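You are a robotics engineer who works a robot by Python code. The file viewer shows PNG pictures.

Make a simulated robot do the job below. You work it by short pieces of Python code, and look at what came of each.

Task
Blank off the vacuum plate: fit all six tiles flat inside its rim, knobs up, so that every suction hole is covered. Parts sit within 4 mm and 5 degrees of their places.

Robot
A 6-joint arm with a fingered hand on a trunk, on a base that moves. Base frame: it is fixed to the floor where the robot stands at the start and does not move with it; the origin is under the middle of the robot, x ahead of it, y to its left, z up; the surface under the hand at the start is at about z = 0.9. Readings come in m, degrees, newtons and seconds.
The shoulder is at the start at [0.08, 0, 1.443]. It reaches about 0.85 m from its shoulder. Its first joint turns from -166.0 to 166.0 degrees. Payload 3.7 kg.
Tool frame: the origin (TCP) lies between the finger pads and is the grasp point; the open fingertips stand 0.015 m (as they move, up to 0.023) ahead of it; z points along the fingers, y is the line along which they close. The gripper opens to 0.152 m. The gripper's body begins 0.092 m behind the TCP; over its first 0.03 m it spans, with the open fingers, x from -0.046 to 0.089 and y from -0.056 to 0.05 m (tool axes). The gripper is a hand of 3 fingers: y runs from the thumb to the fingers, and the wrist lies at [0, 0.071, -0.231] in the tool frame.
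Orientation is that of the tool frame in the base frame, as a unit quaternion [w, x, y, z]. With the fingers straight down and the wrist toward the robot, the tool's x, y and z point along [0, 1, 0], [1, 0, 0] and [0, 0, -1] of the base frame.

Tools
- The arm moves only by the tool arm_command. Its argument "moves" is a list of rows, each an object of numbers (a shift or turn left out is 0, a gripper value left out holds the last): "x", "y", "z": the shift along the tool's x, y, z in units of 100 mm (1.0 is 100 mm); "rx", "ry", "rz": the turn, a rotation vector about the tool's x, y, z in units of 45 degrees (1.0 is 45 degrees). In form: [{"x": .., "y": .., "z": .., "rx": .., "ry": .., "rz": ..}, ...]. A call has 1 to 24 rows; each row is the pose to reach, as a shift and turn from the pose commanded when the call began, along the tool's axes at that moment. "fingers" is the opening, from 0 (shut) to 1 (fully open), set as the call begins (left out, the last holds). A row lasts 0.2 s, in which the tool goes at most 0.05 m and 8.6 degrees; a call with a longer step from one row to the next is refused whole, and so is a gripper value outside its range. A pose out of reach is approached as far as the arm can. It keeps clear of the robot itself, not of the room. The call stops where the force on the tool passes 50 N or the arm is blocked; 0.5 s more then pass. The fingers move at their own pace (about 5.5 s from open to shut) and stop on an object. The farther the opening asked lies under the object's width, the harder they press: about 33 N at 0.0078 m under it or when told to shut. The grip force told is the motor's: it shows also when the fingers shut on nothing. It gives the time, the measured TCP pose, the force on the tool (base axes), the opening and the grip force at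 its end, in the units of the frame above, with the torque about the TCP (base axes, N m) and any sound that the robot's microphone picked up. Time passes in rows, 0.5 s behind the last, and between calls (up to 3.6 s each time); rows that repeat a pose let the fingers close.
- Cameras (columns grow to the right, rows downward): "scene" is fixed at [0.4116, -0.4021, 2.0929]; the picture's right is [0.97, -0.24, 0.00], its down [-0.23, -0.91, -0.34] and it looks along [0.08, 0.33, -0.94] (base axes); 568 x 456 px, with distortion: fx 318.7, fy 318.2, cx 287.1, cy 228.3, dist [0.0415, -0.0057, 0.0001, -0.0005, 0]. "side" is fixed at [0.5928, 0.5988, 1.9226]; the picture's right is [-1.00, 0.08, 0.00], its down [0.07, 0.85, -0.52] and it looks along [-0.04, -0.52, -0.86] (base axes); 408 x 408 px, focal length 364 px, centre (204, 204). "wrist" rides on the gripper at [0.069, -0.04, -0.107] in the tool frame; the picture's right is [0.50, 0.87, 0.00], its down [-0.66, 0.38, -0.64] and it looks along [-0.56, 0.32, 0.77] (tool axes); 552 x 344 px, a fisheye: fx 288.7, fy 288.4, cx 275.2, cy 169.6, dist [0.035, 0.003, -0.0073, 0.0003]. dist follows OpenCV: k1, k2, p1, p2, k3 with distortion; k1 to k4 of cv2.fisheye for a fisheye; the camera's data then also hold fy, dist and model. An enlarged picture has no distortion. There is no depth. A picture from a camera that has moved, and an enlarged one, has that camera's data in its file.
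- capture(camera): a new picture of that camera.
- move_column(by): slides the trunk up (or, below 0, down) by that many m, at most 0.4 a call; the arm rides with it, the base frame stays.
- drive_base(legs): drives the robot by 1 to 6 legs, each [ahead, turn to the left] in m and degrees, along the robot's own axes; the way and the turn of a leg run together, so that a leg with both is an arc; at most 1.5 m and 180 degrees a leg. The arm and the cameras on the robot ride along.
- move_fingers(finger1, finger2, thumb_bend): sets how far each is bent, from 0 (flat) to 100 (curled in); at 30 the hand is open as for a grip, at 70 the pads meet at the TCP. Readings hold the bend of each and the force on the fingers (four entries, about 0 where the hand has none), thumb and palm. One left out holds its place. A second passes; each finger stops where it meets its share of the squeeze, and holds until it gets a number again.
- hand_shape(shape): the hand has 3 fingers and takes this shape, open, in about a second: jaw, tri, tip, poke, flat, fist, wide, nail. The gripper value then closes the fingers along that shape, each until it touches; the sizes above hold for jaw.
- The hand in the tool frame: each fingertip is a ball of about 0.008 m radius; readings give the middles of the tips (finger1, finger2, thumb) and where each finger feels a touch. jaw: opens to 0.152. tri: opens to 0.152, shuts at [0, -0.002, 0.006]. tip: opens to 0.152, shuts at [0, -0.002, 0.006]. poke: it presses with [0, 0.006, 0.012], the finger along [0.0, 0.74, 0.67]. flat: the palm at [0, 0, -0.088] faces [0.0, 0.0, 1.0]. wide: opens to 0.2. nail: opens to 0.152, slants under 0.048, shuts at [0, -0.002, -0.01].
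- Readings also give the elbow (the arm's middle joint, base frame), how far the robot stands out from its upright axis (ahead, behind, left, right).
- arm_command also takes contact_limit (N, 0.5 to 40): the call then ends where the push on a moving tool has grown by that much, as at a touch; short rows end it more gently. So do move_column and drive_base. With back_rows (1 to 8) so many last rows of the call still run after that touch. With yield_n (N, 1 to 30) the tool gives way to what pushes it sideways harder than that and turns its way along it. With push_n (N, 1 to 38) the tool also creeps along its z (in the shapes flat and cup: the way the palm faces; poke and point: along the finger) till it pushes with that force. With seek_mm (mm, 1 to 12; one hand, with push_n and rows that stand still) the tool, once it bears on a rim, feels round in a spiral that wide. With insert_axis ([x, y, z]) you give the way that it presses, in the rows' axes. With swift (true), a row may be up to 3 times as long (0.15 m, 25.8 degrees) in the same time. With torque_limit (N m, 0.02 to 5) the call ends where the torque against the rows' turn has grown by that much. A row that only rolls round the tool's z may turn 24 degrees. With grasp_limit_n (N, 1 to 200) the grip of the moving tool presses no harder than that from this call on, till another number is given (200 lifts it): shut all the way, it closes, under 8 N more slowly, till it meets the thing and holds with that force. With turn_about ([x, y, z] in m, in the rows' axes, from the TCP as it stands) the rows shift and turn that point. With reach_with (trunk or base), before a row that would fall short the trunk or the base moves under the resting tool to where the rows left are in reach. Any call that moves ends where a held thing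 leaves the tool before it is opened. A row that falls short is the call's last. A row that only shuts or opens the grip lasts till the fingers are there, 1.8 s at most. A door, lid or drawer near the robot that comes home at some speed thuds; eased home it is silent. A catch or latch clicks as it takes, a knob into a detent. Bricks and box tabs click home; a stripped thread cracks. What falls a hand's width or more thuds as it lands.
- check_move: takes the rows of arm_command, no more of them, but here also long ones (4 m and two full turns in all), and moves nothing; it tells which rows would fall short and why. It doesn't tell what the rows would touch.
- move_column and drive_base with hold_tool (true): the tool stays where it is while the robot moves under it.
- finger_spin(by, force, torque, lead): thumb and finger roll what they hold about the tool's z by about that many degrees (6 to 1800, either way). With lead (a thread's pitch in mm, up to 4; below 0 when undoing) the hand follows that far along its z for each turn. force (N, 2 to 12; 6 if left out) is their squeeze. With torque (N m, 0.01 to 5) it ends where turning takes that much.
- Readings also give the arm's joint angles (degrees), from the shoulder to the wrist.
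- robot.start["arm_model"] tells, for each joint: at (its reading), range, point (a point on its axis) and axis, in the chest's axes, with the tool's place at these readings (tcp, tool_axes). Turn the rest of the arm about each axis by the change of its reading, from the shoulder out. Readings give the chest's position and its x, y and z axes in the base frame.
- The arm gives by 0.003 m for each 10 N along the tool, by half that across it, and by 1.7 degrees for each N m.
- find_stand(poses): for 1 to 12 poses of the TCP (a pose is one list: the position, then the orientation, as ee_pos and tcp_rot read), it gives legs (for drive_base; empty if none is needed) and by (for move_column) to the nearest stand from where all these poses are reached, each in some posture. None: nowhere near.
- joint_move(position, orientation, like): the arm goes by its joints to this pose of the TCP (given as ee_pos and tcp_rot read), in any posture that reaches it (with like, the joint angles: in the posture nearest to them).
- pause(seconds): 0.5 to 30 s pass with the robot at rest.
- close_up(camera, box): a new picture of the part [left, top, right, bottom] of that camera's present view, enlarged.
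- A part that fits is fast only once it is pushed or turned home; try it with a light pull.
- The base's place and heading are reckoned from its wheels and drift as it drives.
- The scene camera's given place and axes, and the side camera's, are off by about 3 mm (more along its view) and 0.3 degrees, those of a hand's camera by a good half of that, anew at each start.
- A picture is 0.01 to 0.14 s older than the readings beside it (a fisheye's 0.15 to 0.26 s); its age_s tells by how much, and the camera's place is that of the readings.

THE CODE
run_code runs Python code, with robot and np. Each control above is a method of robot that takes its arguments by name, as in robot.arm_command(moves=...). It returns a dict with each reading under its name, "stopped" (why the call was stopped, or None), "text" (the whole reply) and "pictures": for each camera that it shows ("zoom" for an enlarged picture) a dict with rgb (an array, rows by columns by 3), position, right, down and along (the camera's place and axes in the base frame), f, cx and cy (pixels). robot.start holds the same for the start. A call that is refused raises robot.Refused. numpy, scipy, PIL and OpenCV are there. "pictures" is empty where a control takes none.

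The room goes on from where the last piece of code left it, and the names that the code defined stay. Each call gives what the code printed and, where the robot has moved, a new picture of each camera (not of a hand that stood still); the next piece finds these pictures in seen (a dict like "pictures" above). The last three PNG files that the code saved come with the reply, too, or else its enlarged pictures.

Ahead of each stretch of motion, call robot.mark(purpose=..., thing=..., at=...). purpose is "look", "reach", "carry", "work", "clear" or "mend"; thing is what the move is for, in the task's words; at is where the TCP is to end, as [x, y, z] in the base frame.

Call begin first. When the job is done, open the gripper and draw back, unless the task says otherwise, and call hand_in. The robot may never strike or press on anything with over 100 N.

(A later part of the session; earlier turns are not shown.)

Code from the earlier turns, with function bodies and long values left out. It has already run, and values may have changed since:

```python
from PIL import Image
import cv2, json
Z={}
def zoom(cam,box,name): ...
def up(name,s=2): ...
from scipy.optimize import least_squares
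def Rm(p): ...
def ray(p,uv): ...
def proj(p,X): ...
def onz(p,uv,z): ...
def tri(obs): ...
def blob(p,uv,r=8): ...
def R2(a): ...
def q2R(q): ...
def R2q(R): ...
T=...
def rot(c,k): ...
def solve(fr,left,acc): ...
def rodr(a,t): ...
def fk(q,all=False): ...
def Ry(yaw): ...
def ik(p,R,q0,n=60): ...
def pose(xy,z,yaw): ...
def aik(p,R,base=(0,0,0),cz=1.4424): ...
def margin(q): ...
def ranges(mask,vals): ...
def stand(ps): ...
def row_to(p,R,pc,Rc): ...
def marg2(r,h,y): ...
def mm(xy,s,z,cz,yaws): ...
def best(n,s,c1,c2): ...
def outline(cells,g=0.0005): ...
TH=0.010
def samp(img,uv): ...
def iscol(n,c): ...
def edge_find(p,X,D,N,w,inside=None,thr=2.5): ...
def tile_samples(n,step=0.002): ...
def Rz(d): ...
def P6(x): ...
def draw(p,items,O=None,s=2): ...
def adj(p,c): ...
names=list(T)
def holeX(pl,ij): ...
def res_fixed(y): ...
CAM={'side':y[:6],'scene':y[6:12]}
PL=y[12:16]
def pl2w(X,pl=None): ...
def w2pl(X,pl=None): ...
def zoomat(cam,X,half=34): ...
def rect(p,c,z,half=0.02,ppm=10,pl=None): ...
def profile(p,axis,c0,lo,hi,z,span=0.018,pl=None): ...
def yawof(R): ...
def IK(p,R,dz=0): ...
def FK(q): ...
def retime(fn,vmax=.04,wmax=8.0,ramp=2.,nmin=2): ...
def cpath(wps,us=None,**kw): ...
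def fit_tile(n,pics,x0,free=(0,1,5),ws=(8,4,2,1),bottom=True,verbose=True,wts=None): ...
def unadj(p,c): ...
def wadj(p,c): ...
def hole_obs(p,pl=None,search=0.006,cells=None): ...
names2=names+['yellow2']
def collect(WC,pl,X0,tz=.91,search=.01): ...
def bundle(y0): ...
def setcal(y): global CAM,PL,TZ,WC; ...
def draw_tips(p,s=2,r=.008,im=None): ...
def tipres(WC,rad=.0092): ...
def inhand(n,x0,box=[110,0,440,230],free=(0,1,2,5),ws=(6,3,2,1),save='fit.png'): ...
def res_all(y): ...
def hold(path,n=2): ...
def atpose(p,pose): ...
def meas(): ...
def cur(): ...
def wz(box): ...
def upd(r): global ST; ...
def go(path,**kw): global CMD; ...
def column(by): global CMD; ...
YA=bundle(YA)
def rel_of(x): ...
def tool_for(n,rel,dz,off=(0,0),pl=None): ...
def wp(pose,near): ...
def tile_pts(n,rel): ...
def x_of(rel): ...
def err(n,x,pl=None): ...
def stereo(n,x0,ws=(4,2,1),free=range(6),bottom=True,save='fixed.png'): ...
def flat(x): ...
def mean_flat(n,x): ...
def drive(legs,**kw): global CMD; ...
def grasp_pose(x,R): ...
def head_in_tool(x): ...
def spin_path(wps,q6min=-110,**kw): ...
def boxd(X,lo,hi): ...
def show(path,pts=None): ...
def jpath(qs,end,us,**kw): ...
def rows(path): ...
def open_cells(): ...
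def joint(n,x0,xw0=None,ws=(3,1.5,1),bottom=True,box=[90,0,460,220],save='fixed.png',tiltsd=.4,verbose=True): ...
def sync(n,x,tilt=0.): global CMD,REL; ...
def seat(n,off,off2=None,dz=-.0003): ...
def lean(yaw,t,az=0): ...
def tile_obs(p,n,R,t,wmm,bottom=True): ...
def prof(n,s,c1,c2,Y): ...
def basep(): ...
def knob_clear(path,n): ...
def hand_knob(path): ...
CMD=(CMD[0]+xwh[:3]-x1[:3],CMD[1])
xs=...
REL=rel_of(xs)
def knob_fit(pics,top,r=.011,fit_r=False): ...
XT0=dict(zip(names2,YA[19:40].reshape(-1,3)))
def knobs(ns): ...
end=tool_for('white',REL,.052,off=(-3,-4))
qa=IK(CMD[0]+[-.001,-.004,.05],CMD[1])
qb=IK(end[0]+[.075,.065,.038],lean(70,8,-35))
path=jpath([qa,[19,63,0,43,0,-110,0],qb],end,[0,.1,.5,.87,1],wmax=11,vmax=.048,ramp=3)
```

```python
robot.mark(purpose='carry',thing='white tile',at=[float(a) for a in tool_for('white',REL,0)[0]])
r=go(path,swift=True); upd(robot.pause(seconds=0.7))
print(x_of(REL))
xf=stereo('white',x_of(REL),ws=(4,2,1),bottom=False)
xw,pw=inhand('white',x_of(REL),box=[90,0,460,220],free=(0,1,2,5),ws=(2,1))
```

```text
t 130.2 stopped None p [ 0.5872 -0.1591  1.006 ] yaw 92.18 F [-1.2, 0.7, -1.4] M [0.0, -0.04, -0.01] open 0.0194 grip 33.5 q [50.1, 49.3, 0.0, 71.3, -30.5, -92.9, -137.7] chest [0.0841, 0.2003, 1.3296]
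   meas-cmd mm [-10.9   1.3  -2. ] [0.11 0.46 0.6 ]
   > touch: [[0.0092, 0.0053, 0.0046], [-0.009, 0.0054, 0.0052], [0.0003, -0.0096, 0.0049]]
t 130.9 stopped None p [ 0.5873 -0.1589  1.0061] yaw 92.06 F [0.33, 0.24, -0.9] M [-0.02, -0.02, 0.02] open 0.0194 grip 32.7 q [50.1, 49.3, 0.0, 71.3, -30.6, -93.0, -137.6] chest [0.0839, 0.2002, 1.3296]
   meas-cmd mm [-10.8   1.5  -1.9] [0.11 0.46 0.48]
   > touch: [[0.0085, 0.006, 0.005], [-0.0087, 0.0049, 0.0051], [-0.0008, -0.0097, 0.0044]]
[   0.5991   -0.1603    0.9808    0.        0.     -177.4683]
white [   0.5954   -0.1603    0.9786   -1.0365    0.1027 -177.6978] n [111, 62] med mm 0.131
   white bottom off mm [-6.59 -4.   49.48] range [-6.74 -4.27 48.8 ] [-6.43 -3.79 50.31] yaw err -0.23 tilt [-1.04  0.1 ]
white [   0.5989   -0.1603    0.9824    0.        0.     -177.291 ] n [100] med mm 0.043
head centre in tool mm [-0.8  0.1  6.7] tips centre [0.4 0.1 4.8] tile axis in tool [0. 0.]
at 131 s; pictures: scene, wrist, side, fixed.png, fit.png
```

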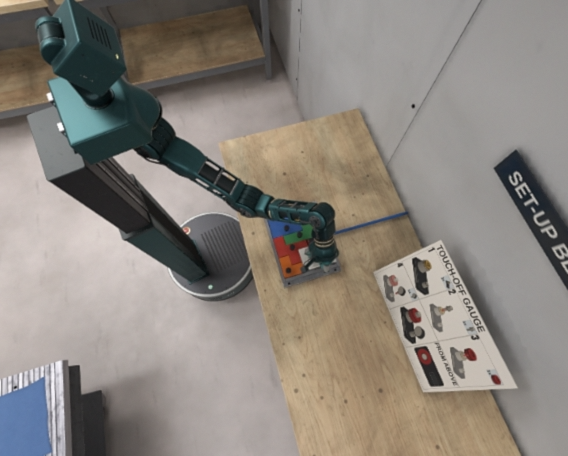

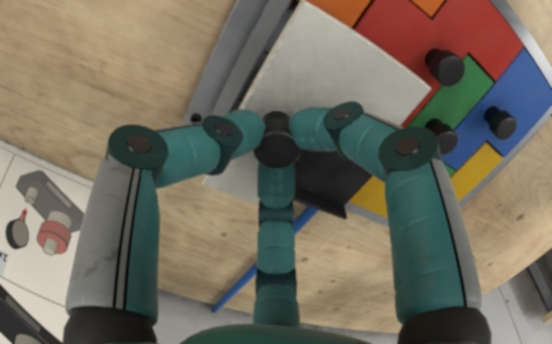

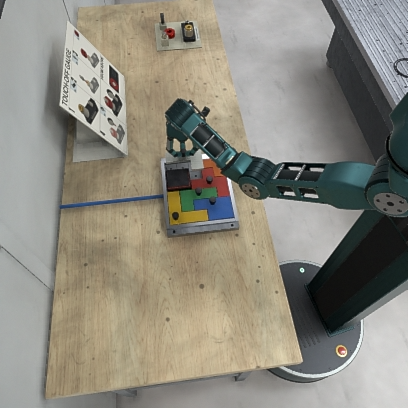

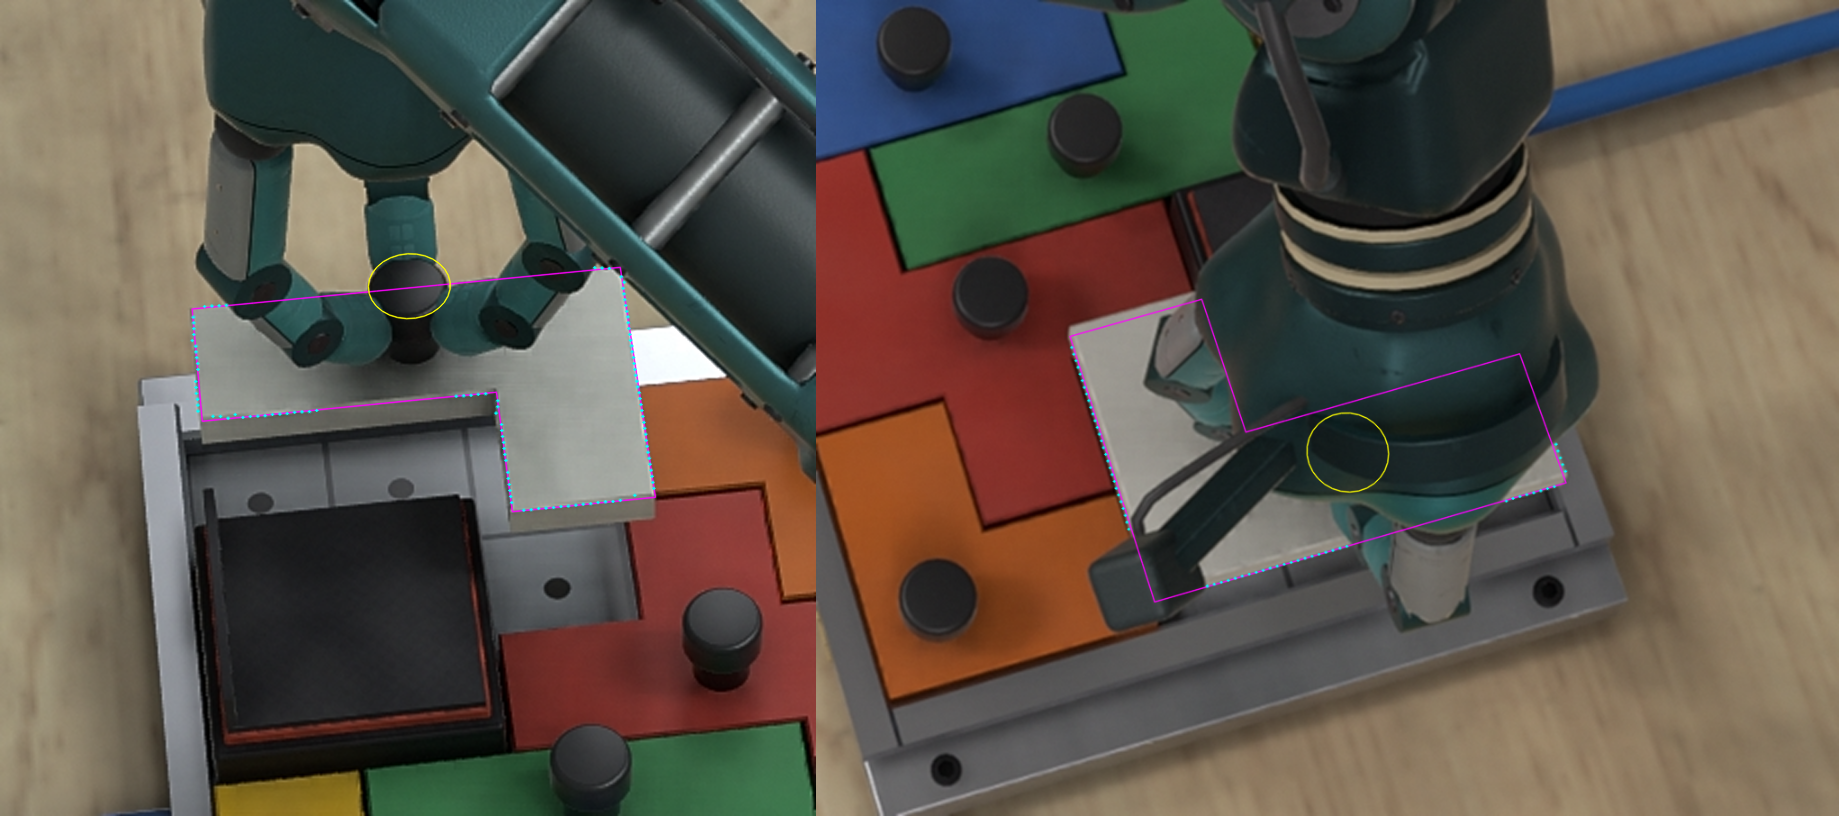

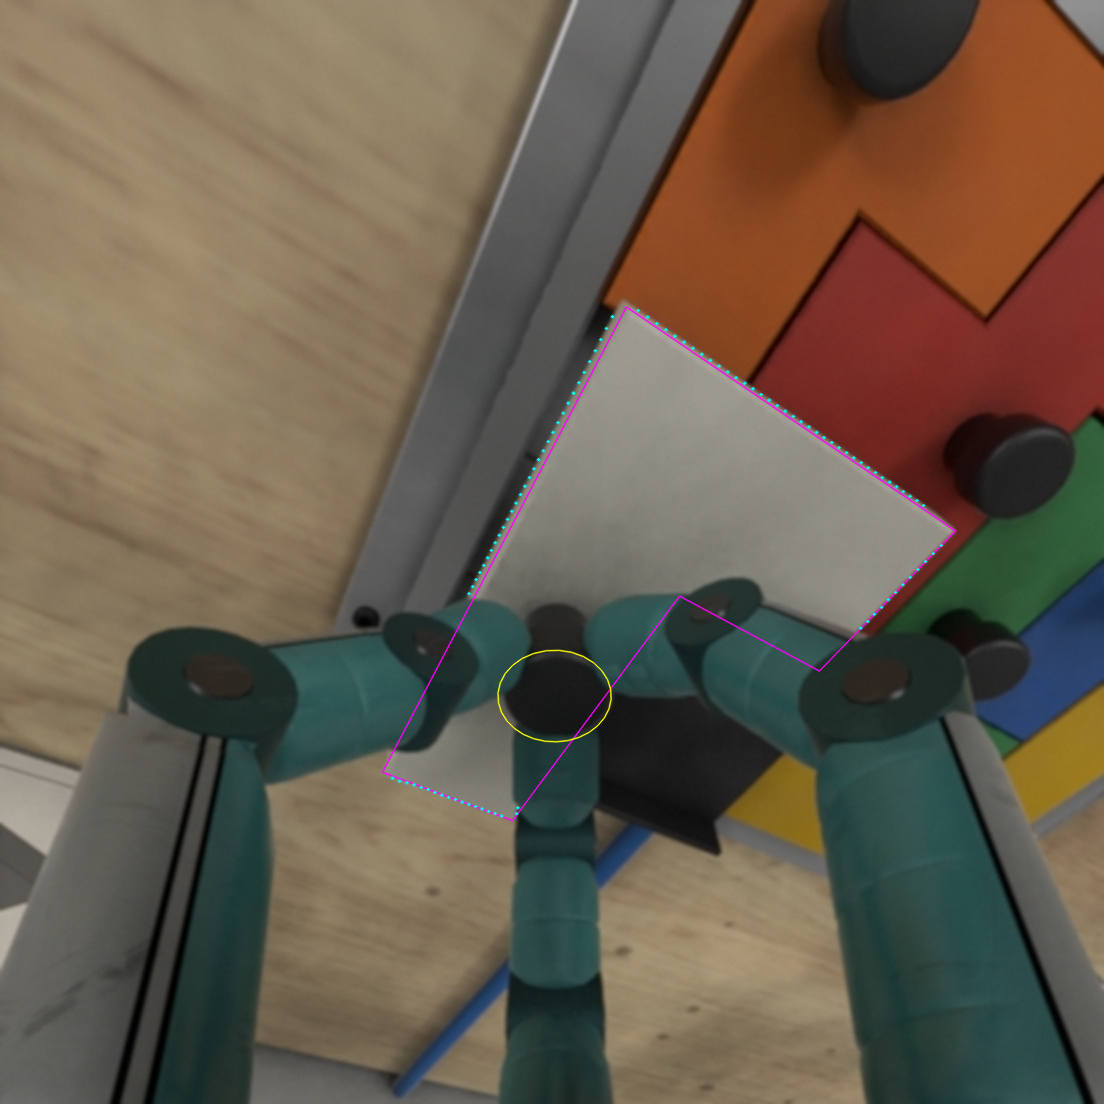

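```python
y=xf.copy(); y[1]+=.002; y[2]+=.002; y[3:5]=0
xf=stereo('white',y,ws=(3,2,1),bottom=True)
stereo('white',xf,ws=(.8,),bottom=False,save='fit.png')
```

```text
white [   0.5957   -0.1585    0.9808   -0.8151    0.5186 -177.8492] n [172, 77] med mm 0.104
   white bottom off mm [-6.25 -2.19 51.77] range [-6.51 -2.63 51.14] [-5.99 -1.83 52.81] yaw err -0.38 tilt [-0.82  0.52]
white [   0.5956   -0.1584    0.981    -0.8432    0.3168 -177.6899] n [112, 21] med mm 0.09
   white bottom off mm [-6.33 -2.05 51.95] range [-6.48 -2.3  51.46] [-6.18 -1.84 52.83] yaw err -0.22 tilt [-0.84  0.32]
at 131 s; pictures: fixed.png, fit.png
```

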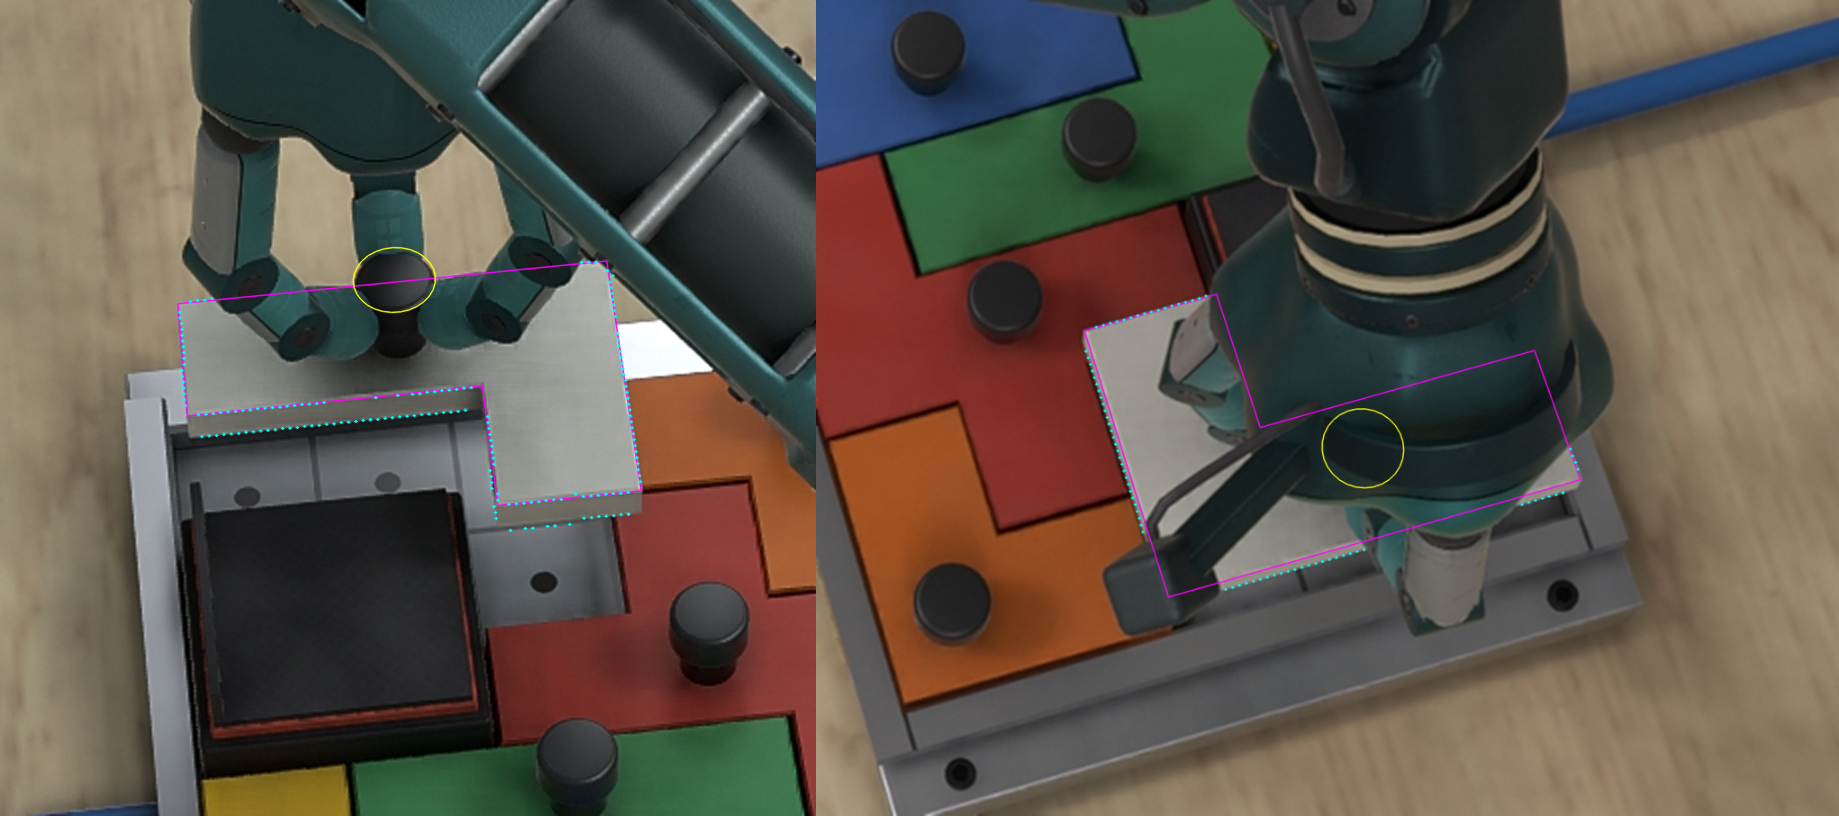

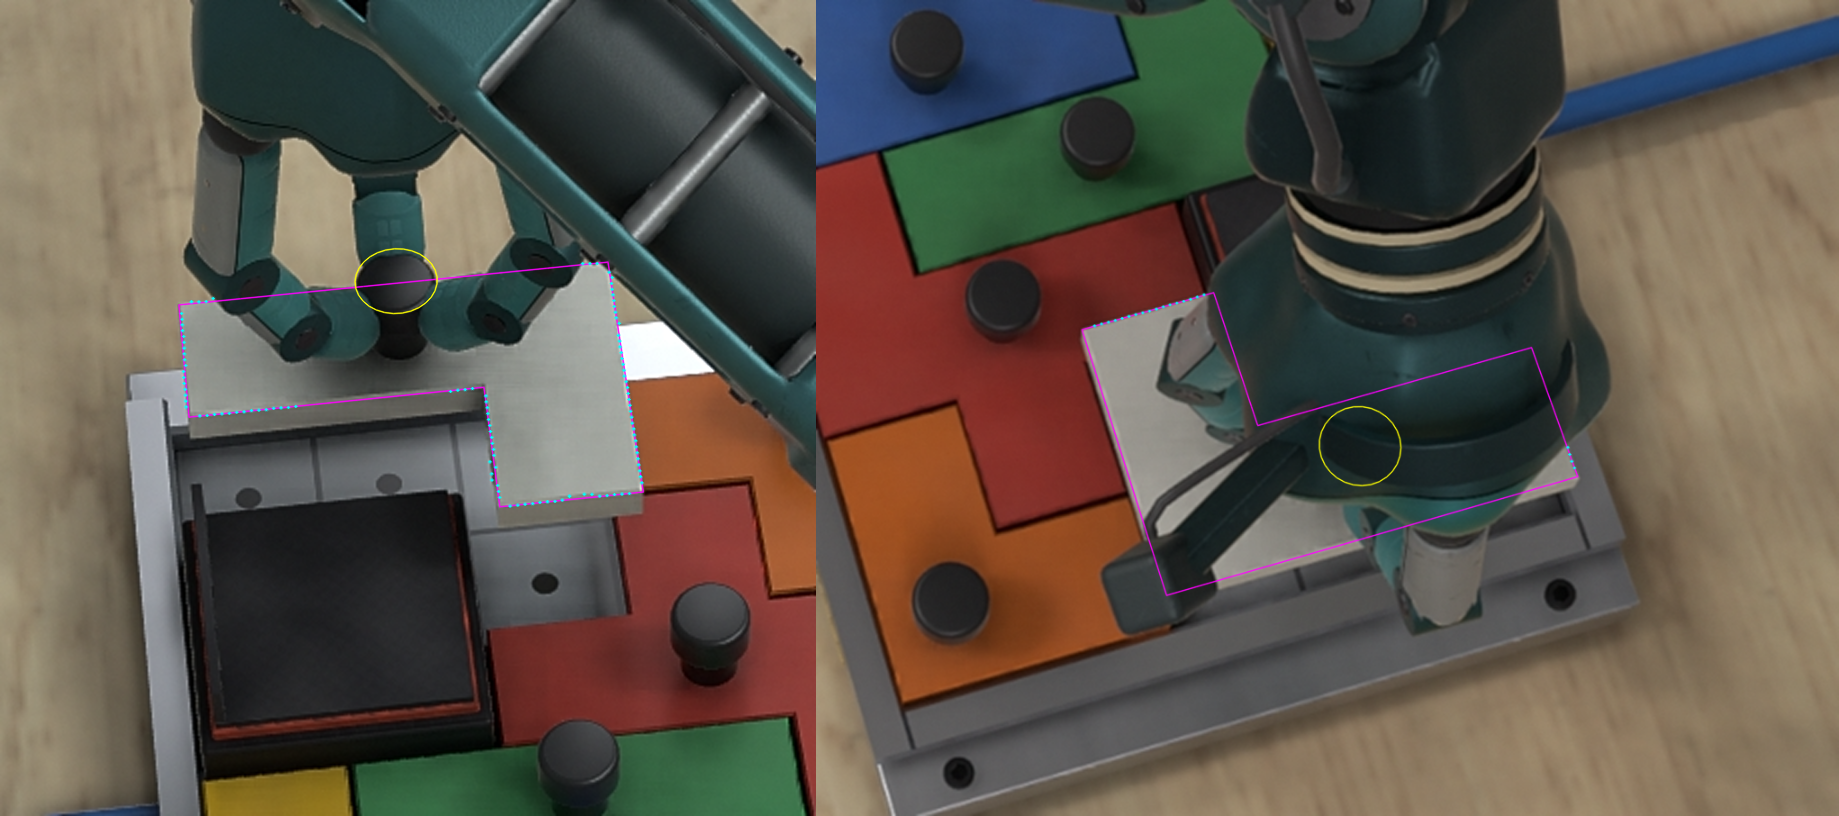

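```python
xf[5]+=.08
sync('white',xf,.6)
go(hold(cpath([wp(tool_for('white',REL,.0142,off=(-.5,-.5)),92)],vmax=.012),4))
xf=stereo('white',x_of(REL),ws=(2,1.2,.8),bottom=True)
x2=stereo('white',xf,ws=(.8,),bottom=False,save=None)
```

```text
t 133.2 stopped None p [ 0.5933 -0.1591  0.9681] yaw 92.52 F [0.06, 0.03, -0.73] M [-0.01, 0.0, -0.02] open 0.0194 grip 32.4 q [49.9, 47.6, 0.0, 66.4, -30.0, -87.4, -134.4] chest [0.0839, 0.2002, 1.3296]
   meas-cmd mm [-7.  -2.  -2.1] [-0.04  0.43  0.64]
   > touch: [[0.0082, 0.0063, 0.0057], [-0.0095, 0.0042, 0.0054], [-0.0002, -0.0108, 0.0052]]
white [   0.6014   -0.1576    0.9432    0.6191    0.2214 -177.2458] n [85, 76] med mm 0.086
   white bottom off mm [-0.7  -1.35 14.59] range [-0.85 -1.55 13.95] [-0.55 -1.09 15.2 ] yaw err 0.22 tilt [0.62 0.22]
white [   0.6013   -0.1574    0.9422    0.8703   -0.2754 -177.2701] n [123, 48] med mm 0.082
   white bottom off mm [-0.7  -1.12 13.63] range [-0.84 -1.3  12.76] [-0.56 -0.89 14.14] yaw err 0.20 tilt [ 0.87 -0.28]
at 133 s; pictures: scene, wrist, side, fixed.png
```

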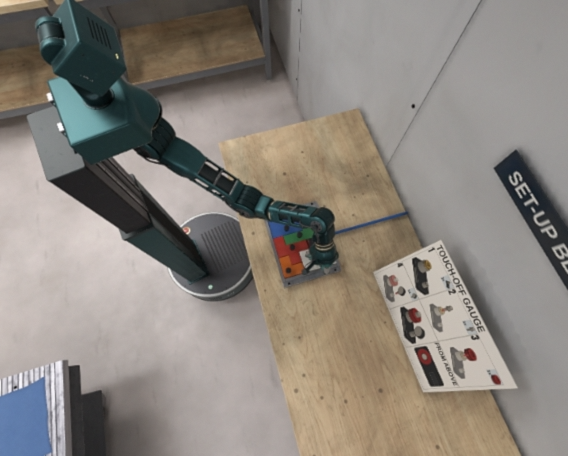

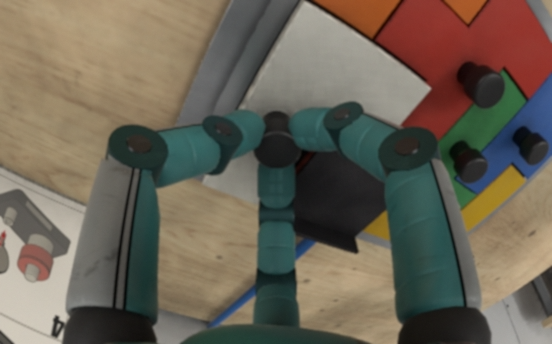

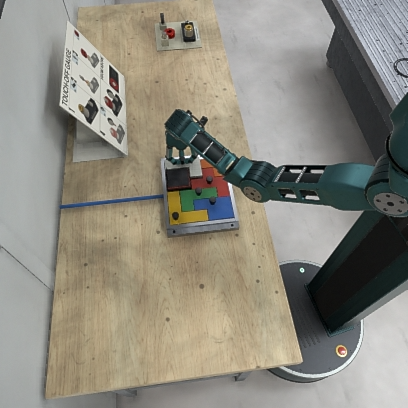

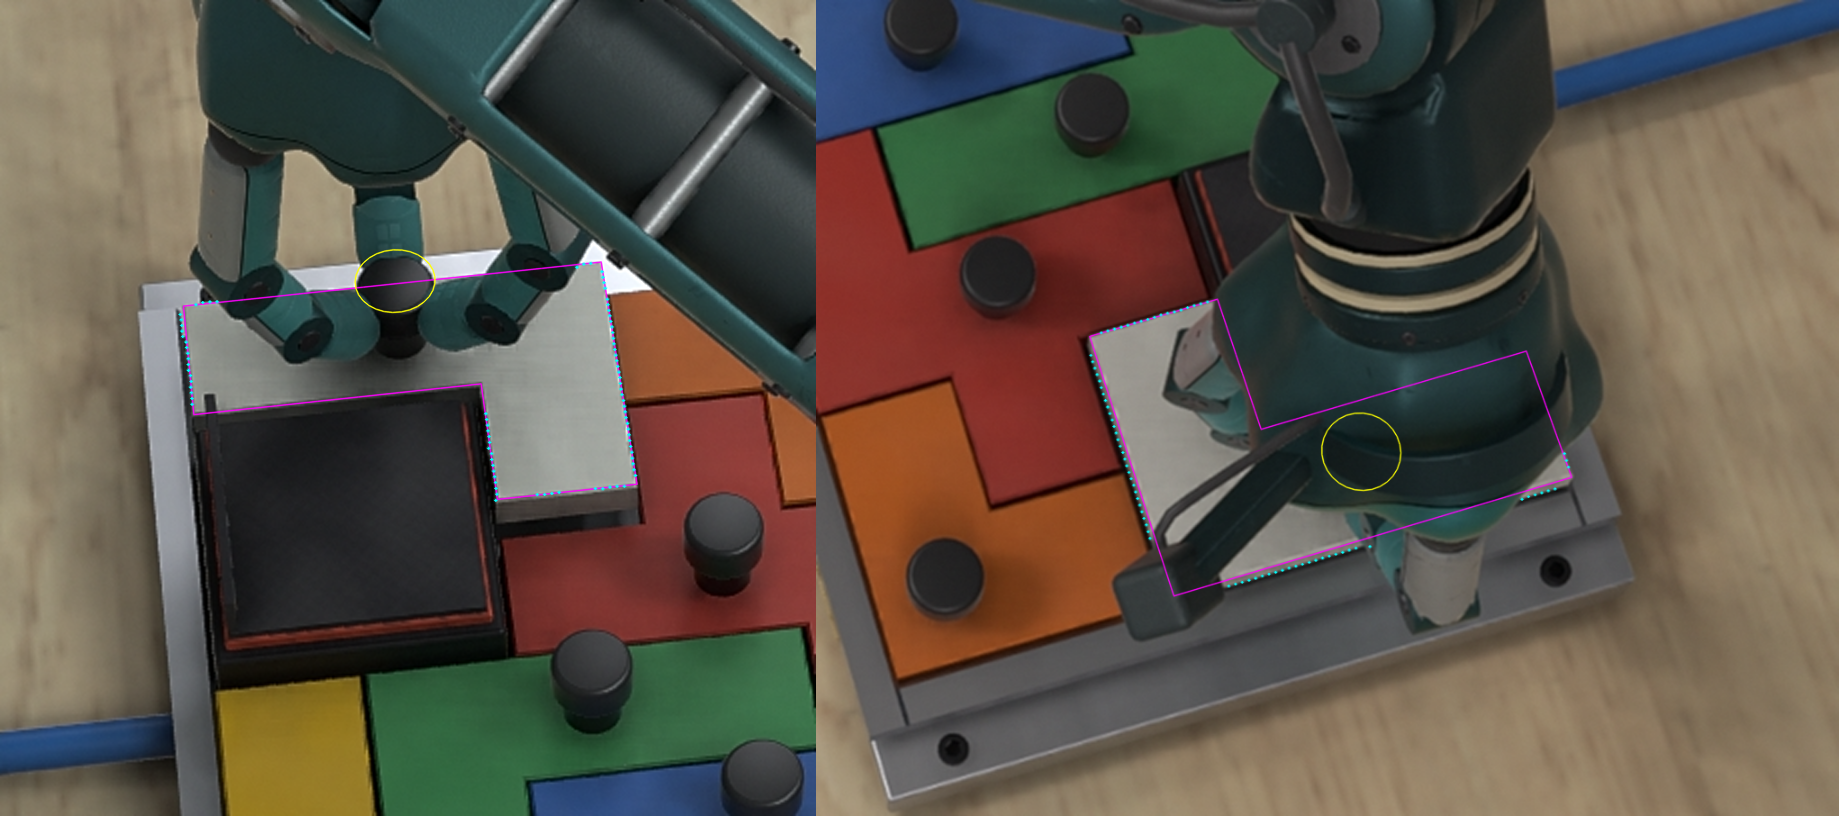

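```python
sync('white',(xf+x2)/2,.5)
r=seat('white',(-.3,.3),(-.3,.2),dz=-.0002)
y=flat(x_of(REL)); y[2]=PL[2]+.011
xf=stereo('white',y,ws=(1.5,.8),free=(0,1,2,5),bottom=False)
```

```text
t 135.5 stopped None p [ 0.5928 -0.1555  0.955 ] yaw 92.52 F [-0.03, 0.24, 1.34] M [0.01, -0.02, -0.02] open 0.0194 grip 33.3 q [49.7, 46.6, 0.0, 65.4, -30.1, -85.7, -133.3] chest [0.0836, 0.2004, 1.3297]
   meas-cmd mm [-7.6  0.7 -0.8] [0.34 0.42 0.85]
   > touch: [[0.0097, 0.0052, 0.0052], [-0.0096, 0.0048, 0.0056], [0.0001, -0.01, 0.0051]]
white [   0.6012   -0.1559    0.9309    0.        0.     -177.2457] n [95, 75] med mm 0.098
   white bottom off mm [-0.76  0.3   2.07] range [-0.91  0.1   2.07] [-0.61  0.56  2.07] yaw err 0.22 tilt [0. 0.]
at 136 s; pictures: scene, wrist, side, fixed.png
```

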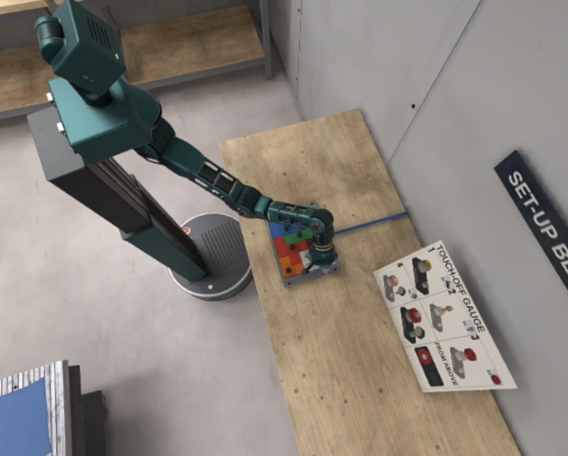

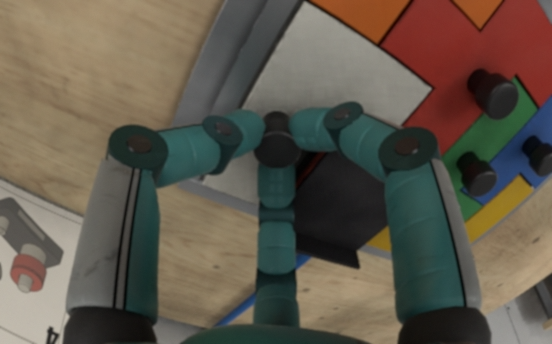

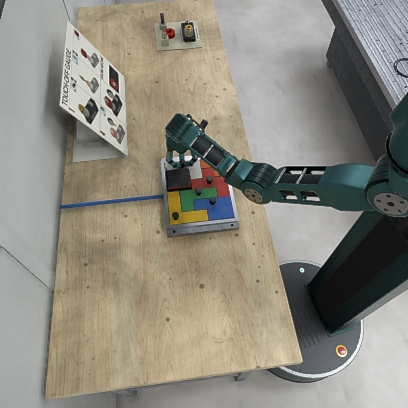

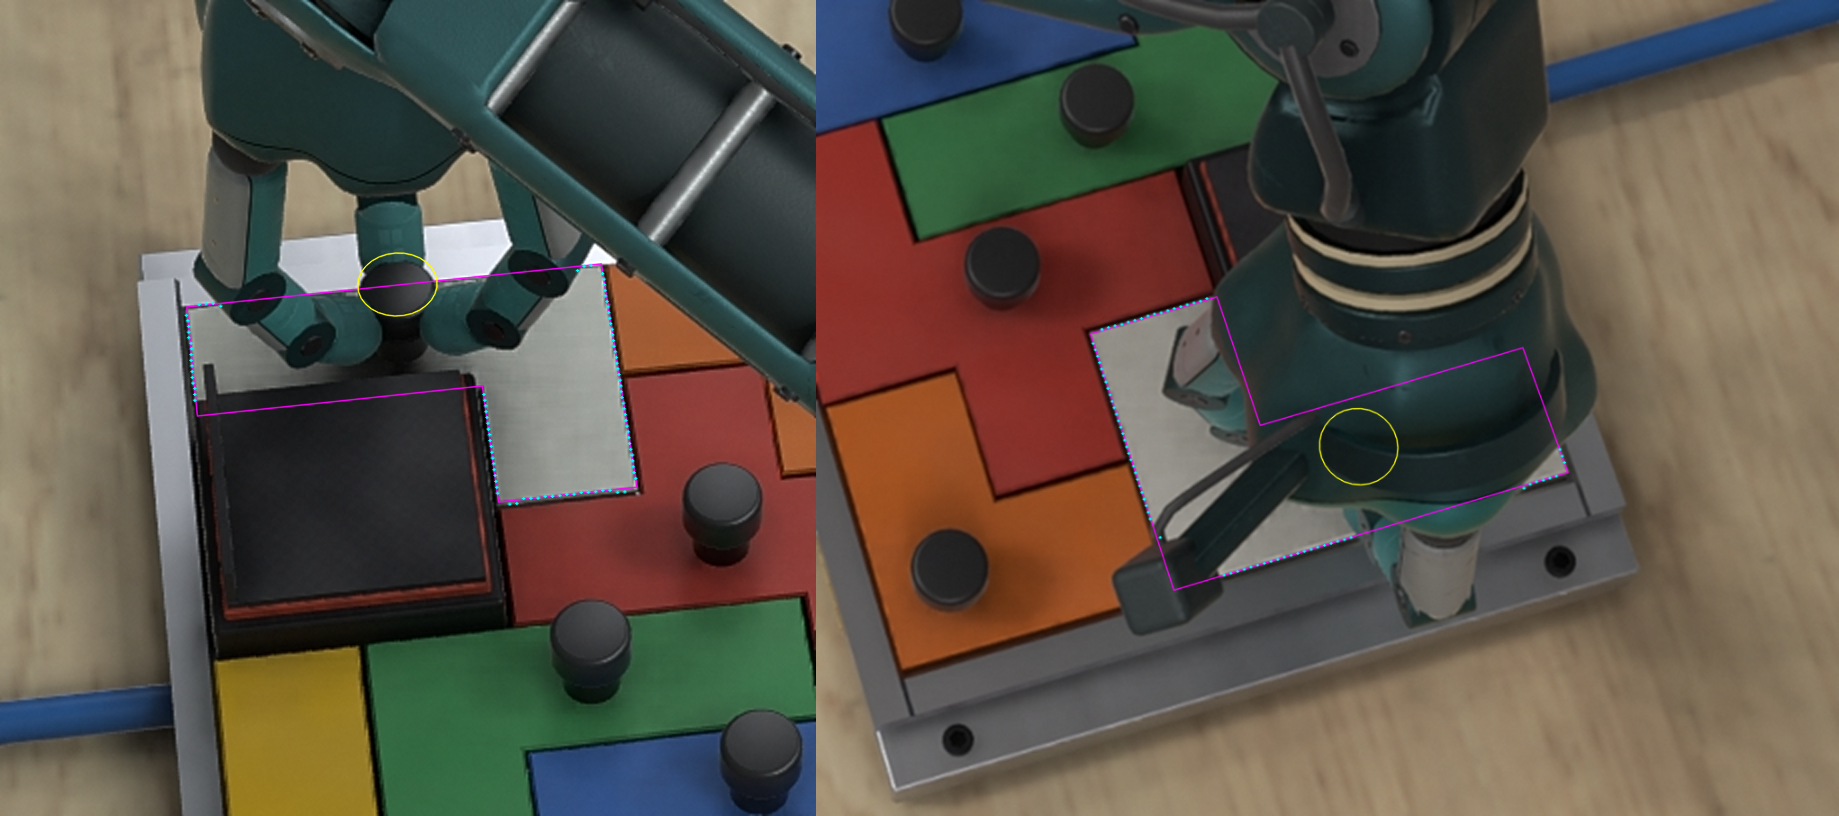

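```python
T['white']['placed']=xf
c=wp(cur(),92)
path=cpath([c+[0,-.001,.035,0,0,0],np.r_[.52,-.19,1.035,89,0,0],np.r_[.37,-.23,1.045,84,0,0]],vmax=.035,ramp=3.5); show(path); hand_knob(path)
ck=robot.check_move(moves=rows(path))['text']; print(ck)
if ck.startswith('every'):
    robot.mark(purpose='clear',thing='white tile',at=[.37,-.23,1.045])
    go([cur()],fingers=0.19)
    go(path)
    upd(robot.pause(seconds=1.0))
    knobs(list(T))
    for n in T:
        y=flat(T[n]['placed']); y[2]=PL[2]+.011
        stereo(n,y,ws=(1,),free=range(6),bottom=False,save=None)
    a=zoomat('side',pl2w([.08,.1,0]),48)['rgb']; b=zoomat('scene',pl2w([.08,.1,0]),44)['rgb']
    Image.fromarray(np.hstack([cv2.resize(a,(816,816),interpolation=cv2.INTER_CUBIC),cv2.resize(b,(1023,816),interpolation=cv2.INTER_CUBIC)])).save('final.png')
```

```text
[ 0.6   -0.156  0.966] yaw 92 tilt 0 low 0.948 sign 0.182 wp 0.001 [  50.   47.    0.   68.  -30.  -87. -134.]
[ 0.6   -0.157  0.986] yaw 92 tilt 0 low 0.967 sign 0.190 wp 0.020 [  50.   48.    0.   69.  -30.  -90. -136.]
[ 0.587 -0.164  1.009] yaw 91 tilt 0 low 0.991 sign 0.207 wp 0.045 [  51.   49.    0.   74.  -30.  -94. -139.]
[ 0.558 -0.176  1.024] yaw 90 tilt 0 low 1.006 sign 0.232 wp 0.062 [  54.   48.    0.   79.  -29.  -97. -143.]
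[ 0.527 -0.188  1.034] yaw 89 tilt 0 low 1.016 sign 0.258 wp 0.080 [  57.   46.    0.   84.  -28. -100. -146.]
[ 0.494 -0.198  1.038] yaw 88 tilt 0 low 1.020 sign 0.285 wp 0.101 [  61.   45.    0.   89.  -27. -102. -149.]
[ 0.461 -0.208  1.041] yaw 87 tilt 0 low 1.023 sign 0.313 wp 0.124 [  65.   43.    0.   93.  -26. -103. -152.]
[ 0.428 -0.216  1.044] yaw 86 tilt 0 low 1.026 sign 0.343 wp 0.150 [  68.   42.    0.   97.  -25. -104. -155.]
[ 0.399 -0.223  1.045] yaw 85 tilt 0 low 1.027 sign 0.368 wp 0.174 [  72.   41.    0.  100.  -23. -105. -157.]
[ 0.38  -0.228  1.045] yaw 84 tilt 0 low 1.027 sign 0.386 wp 0.190 [  74.   40.    0.  101.  -22. -106. -158.]
[ 0.37  -0.23   1.045] yaw 84 tilt 0 low 1.027 sign 0.394 wp 0.199 [  75.   40.    0.  102.  -22. -106. -159.]
blue [0.117 0.124 0.135 0.149 0.165 0.177 0.187] 0.117
white [0.007 0.018 0.035 0.051 0.07  0.093 0.118] 0.007
red [0.049 0.058 0.071 0.084 0.099 0.11  0.122] 0.049
orange [0.061 0.068 0.07  0.063 0.062 0.067 0.072] 0.061
yellow [0.154 0.159 0.172 0.192 0.214 0.236 0.26 ] 0.154
green [0.075 0.082 0.099 0.119 0.133 0.145 0.162] 0.075
every row is in reach
fingertips at the last pose, as now bent (base frame): [[0.351, -0.224, 1.04], [0.378, -0.227, 1.04], [0.363, -0.248, 1.041]]
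t 136.8 stopped None p [ 0.5936 -0.1567  0.9538] yaw 92.52 F [0.13, -0.24, 1.25] M [0.0, 0.01, 0.0] open 0.0285 grip 0.1 q [49.7, 46.6, 0.0, 65.3, -30.1, -85.7, -133.2] chest [0.0837, 0.2003, 1.3296]
   meas-cmd mm [-6.8 -0.5 -2. ] [0.45 0.42 0.85]
t 139.5 stopped None p [ 0.3634 -0.2341  1.0448] yaw 85.07 F [-0.4, -0.9, -0.1] M [-0.01, 0.03, 0.02] open 0.028 grip 0.0 q [75.6, 40.4, 0.0, 101.3, -21.6, -105.8, -159.5] chest [0.0837, 0.2002, 1.3297]
   meas-cmd mm [-6.6 -4.1 -0.2] [0.36 0.21 1.07]
t 140.5 stopped None p [ 0.3639 -0.2341  1.045 ] yaw 85.07 F [-0.22, -0.21, 0.12] M [0.01, 0.06, -0.02] open 0.028 grip 0.1 q [75.5, 40.4, 0.0, 101.2, -21.7, -105.8, -159.5] chest [0.0837, 0.2003, 1.3297]
   meas-cmd mm [-6.1 -4.1  0. ] [0.24 0.22 1.07]
in plate blue [-0.05  0.26 24.78] 10.74 [51, 57] 0.12
in plate white [-0.49  0.75 24.65] 10.74 [57, 38] 0.07
in plate red [-0.8   0.84 24.19] 10.72 [57, 57] 0.13
in plate orange [-0.42  0.6  24.65] 10.75 [57, 57] 0.09
in plate yellow [ 0.46  0.54 24.55] 10.71 [57, 57] 0.09
in plate green [-0.23  0.3  24.73] 10.72 [53, 48] 0.11
blue [   0.5147    0.0005    0.93     -0.2501   -0.0368 -177.3195] n [163, 158] med mm 0.083
   blue bottom off mm [-0.19  0.31  1.07] range [-0.29  0.14  0.87] [-0.09  0.45  1.27] yaw err 0.15 tilt [-0.25 -0.04]
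white [   0.6012   -0.1559    0.9309   -0.1476   -0.1313 -177.3309] n [133, 172] med mm 0.065
   white bottom off mm [-0.74  0.23  2.08] range [-0.83  0.11  1.86] [-0.64  0.39  2.33] yaw err 0.14 tilt [-0.15 -0.13]
red [ 0.5164 -0.0791  0.9295 -0.6143 -0.1883  2.5209] n [205, 201] med mm 0.18
   red bottom off mm [-1.97  0.69  0.75] range [-1.99  0.68 -0.09] [-1.96  0.7   1.41] yaw err -0.01 tilt [-0.61 -0.19]
orange [ 0.4813 -0.1612  0.9306  0.4406 -0.1896  2.1907] n [104, 144] med mm 0.069
   orange bottom off mm [-0.59  0.24  2.01] range [-0.83  0.    1.57] [-0.36  0.47  2.3 ] yaw err -0.34 tilt [ 0.44 -0.19]
yellow [ 0.6334  0.0459  0.9295 -0.2986  0.1385  2.486 ] n [224, 207] med mm 0.089
   yellow bottom off mm [0.32 0.5  0.98] range [0.27 0.46 0.57] [0.36 0.55 1.28] yaw err -0.05 tilt [-0.3   0.14]
green [   0.5563   -0.0373    0.93     -1.9363   -0.4755 -177.1776] n [163, 177] med mm 0.142
   green bottom off mm [-0.3   0.45  0.62] range [-0.49  0.1  -0.63] [-0.1   0.74  2.3 ] yaw err 0.29 tilt [-1.94 -0.48]
at 141 s; pictures: scene, wrist, side, final.png
```

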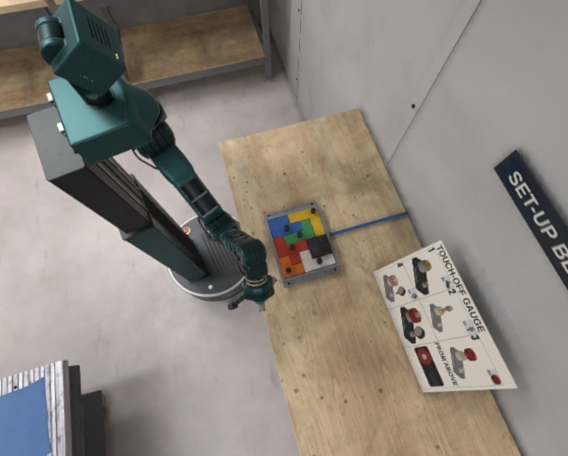

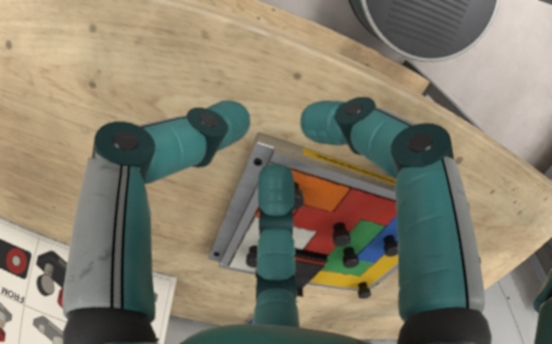

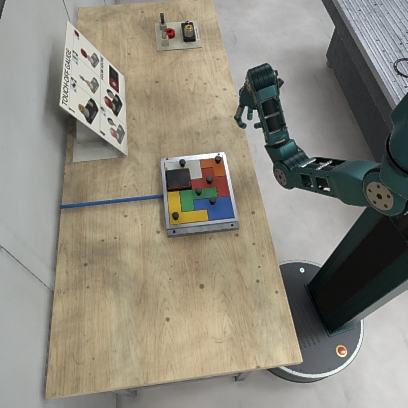

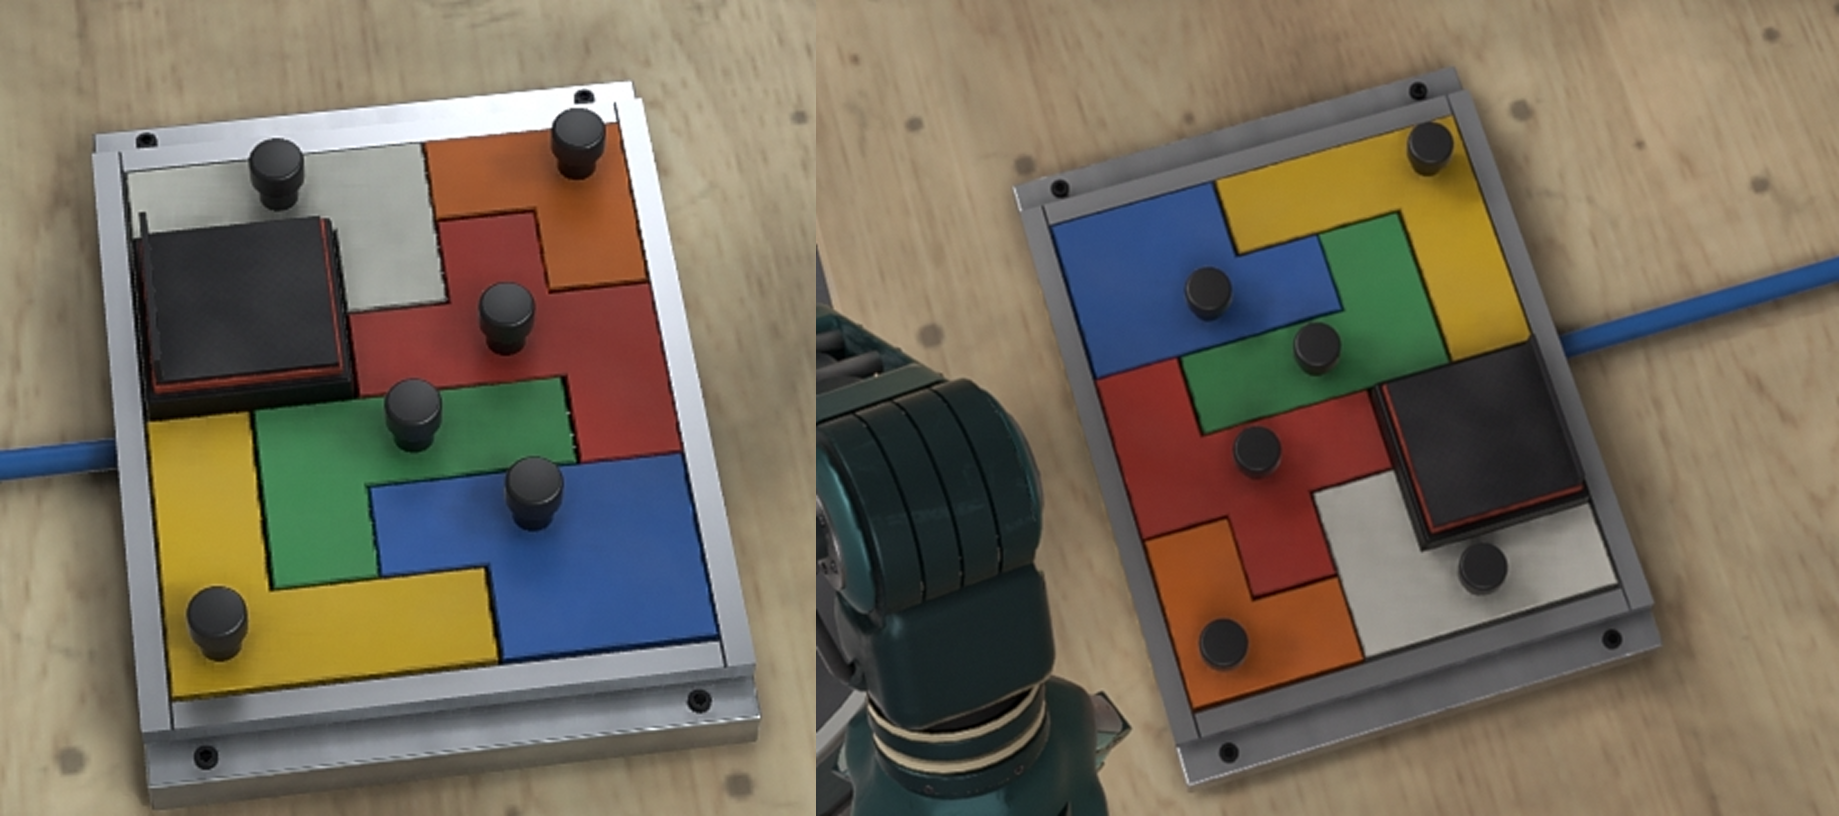

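```python
Image.fromarray(np.rot90(wz([290,130,410,210])['rgb'],2).copy()).resize((828,828)).save('label.png')
a=Z['side_sign']['rgb']; b=robot.close_up(camera='side',box=[40,10,210,180])['pictures']['zoom']['rgb']
Image.fromarray(np.hstack([a,b,np.clip(3*np.abs(a.astype(int)-b),0,255).astype(np.uint8)])).save('diff.png')
```

```text
at 141 s; pictures: label.png, diff.png
```

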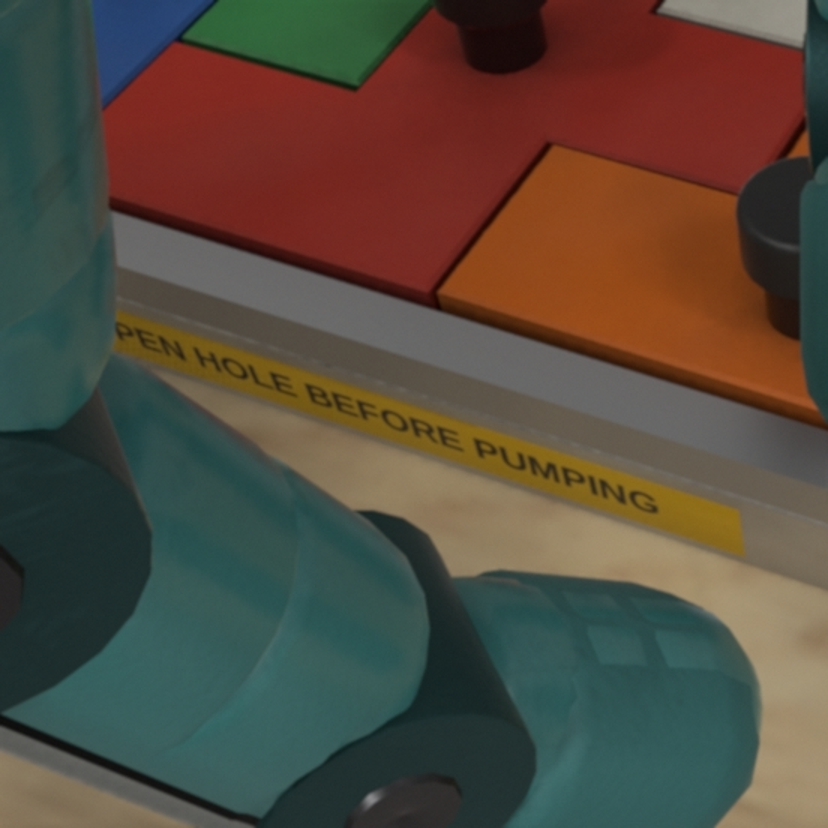

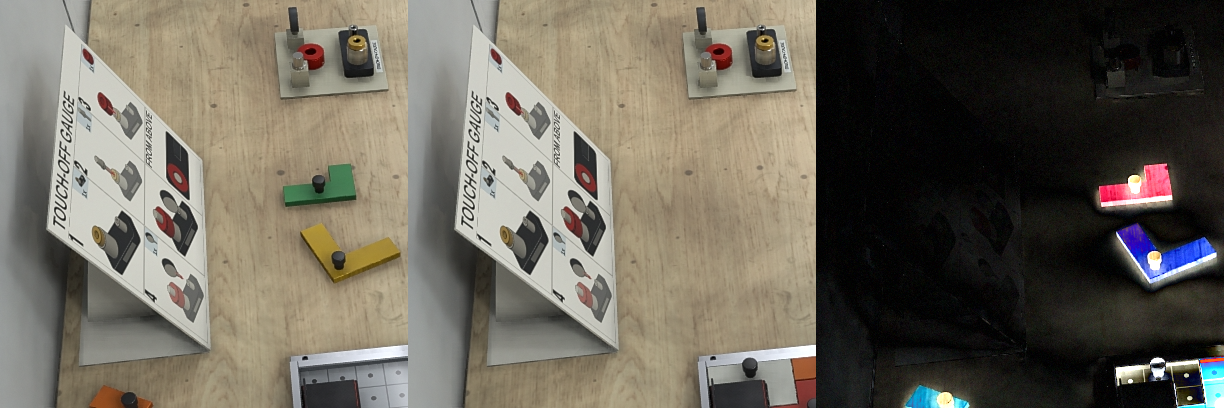

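```python
robot.mark(purpose='clear',thing='vacuum plate',at=[.37,-.23,1.045])
r=go([cur()],fingers=1.0)
```

```text
t 142.5 stopped None p [ 0.3639 -0.2341  1.045 ] yaw 85.07 F [0.03, -0.02, 0.1] M [-0.01, -0.02, 0.01] open 0.1499 grip 0.0 q [75.5, 40.4, 0.0, 101.2, -21.7, -105.8, -159.5] chest [0.0837, 0.2003, 1.3297]
   meas-cmd mm [-6.1 -4.1  0. ] [0.24 0.22 1.07]
at 143 s; pictures: scene, wrist, side
```

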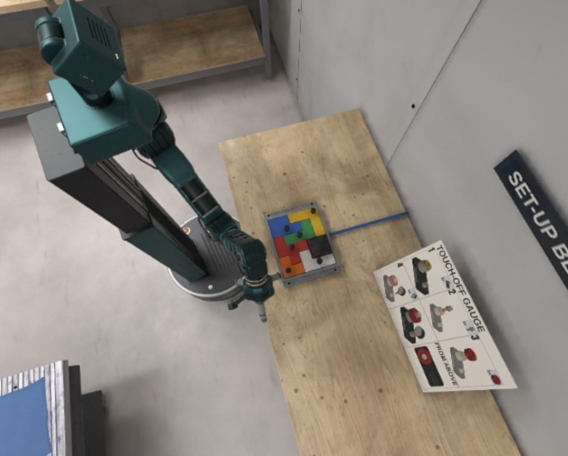

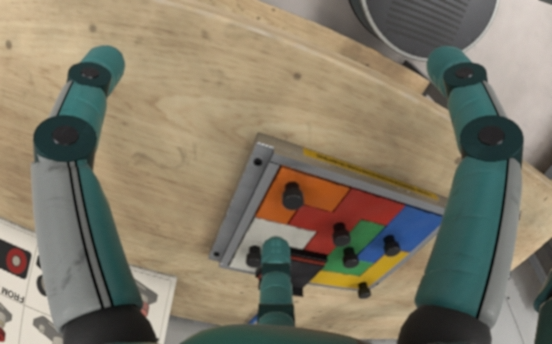

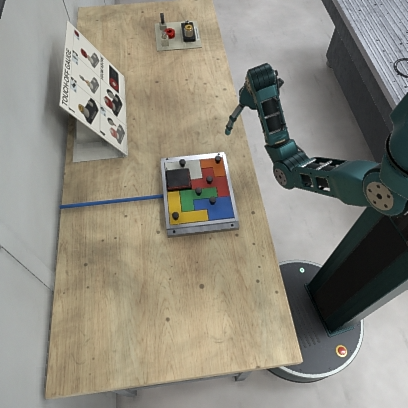

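Request:
hand_in()

```text
Handed in.
```

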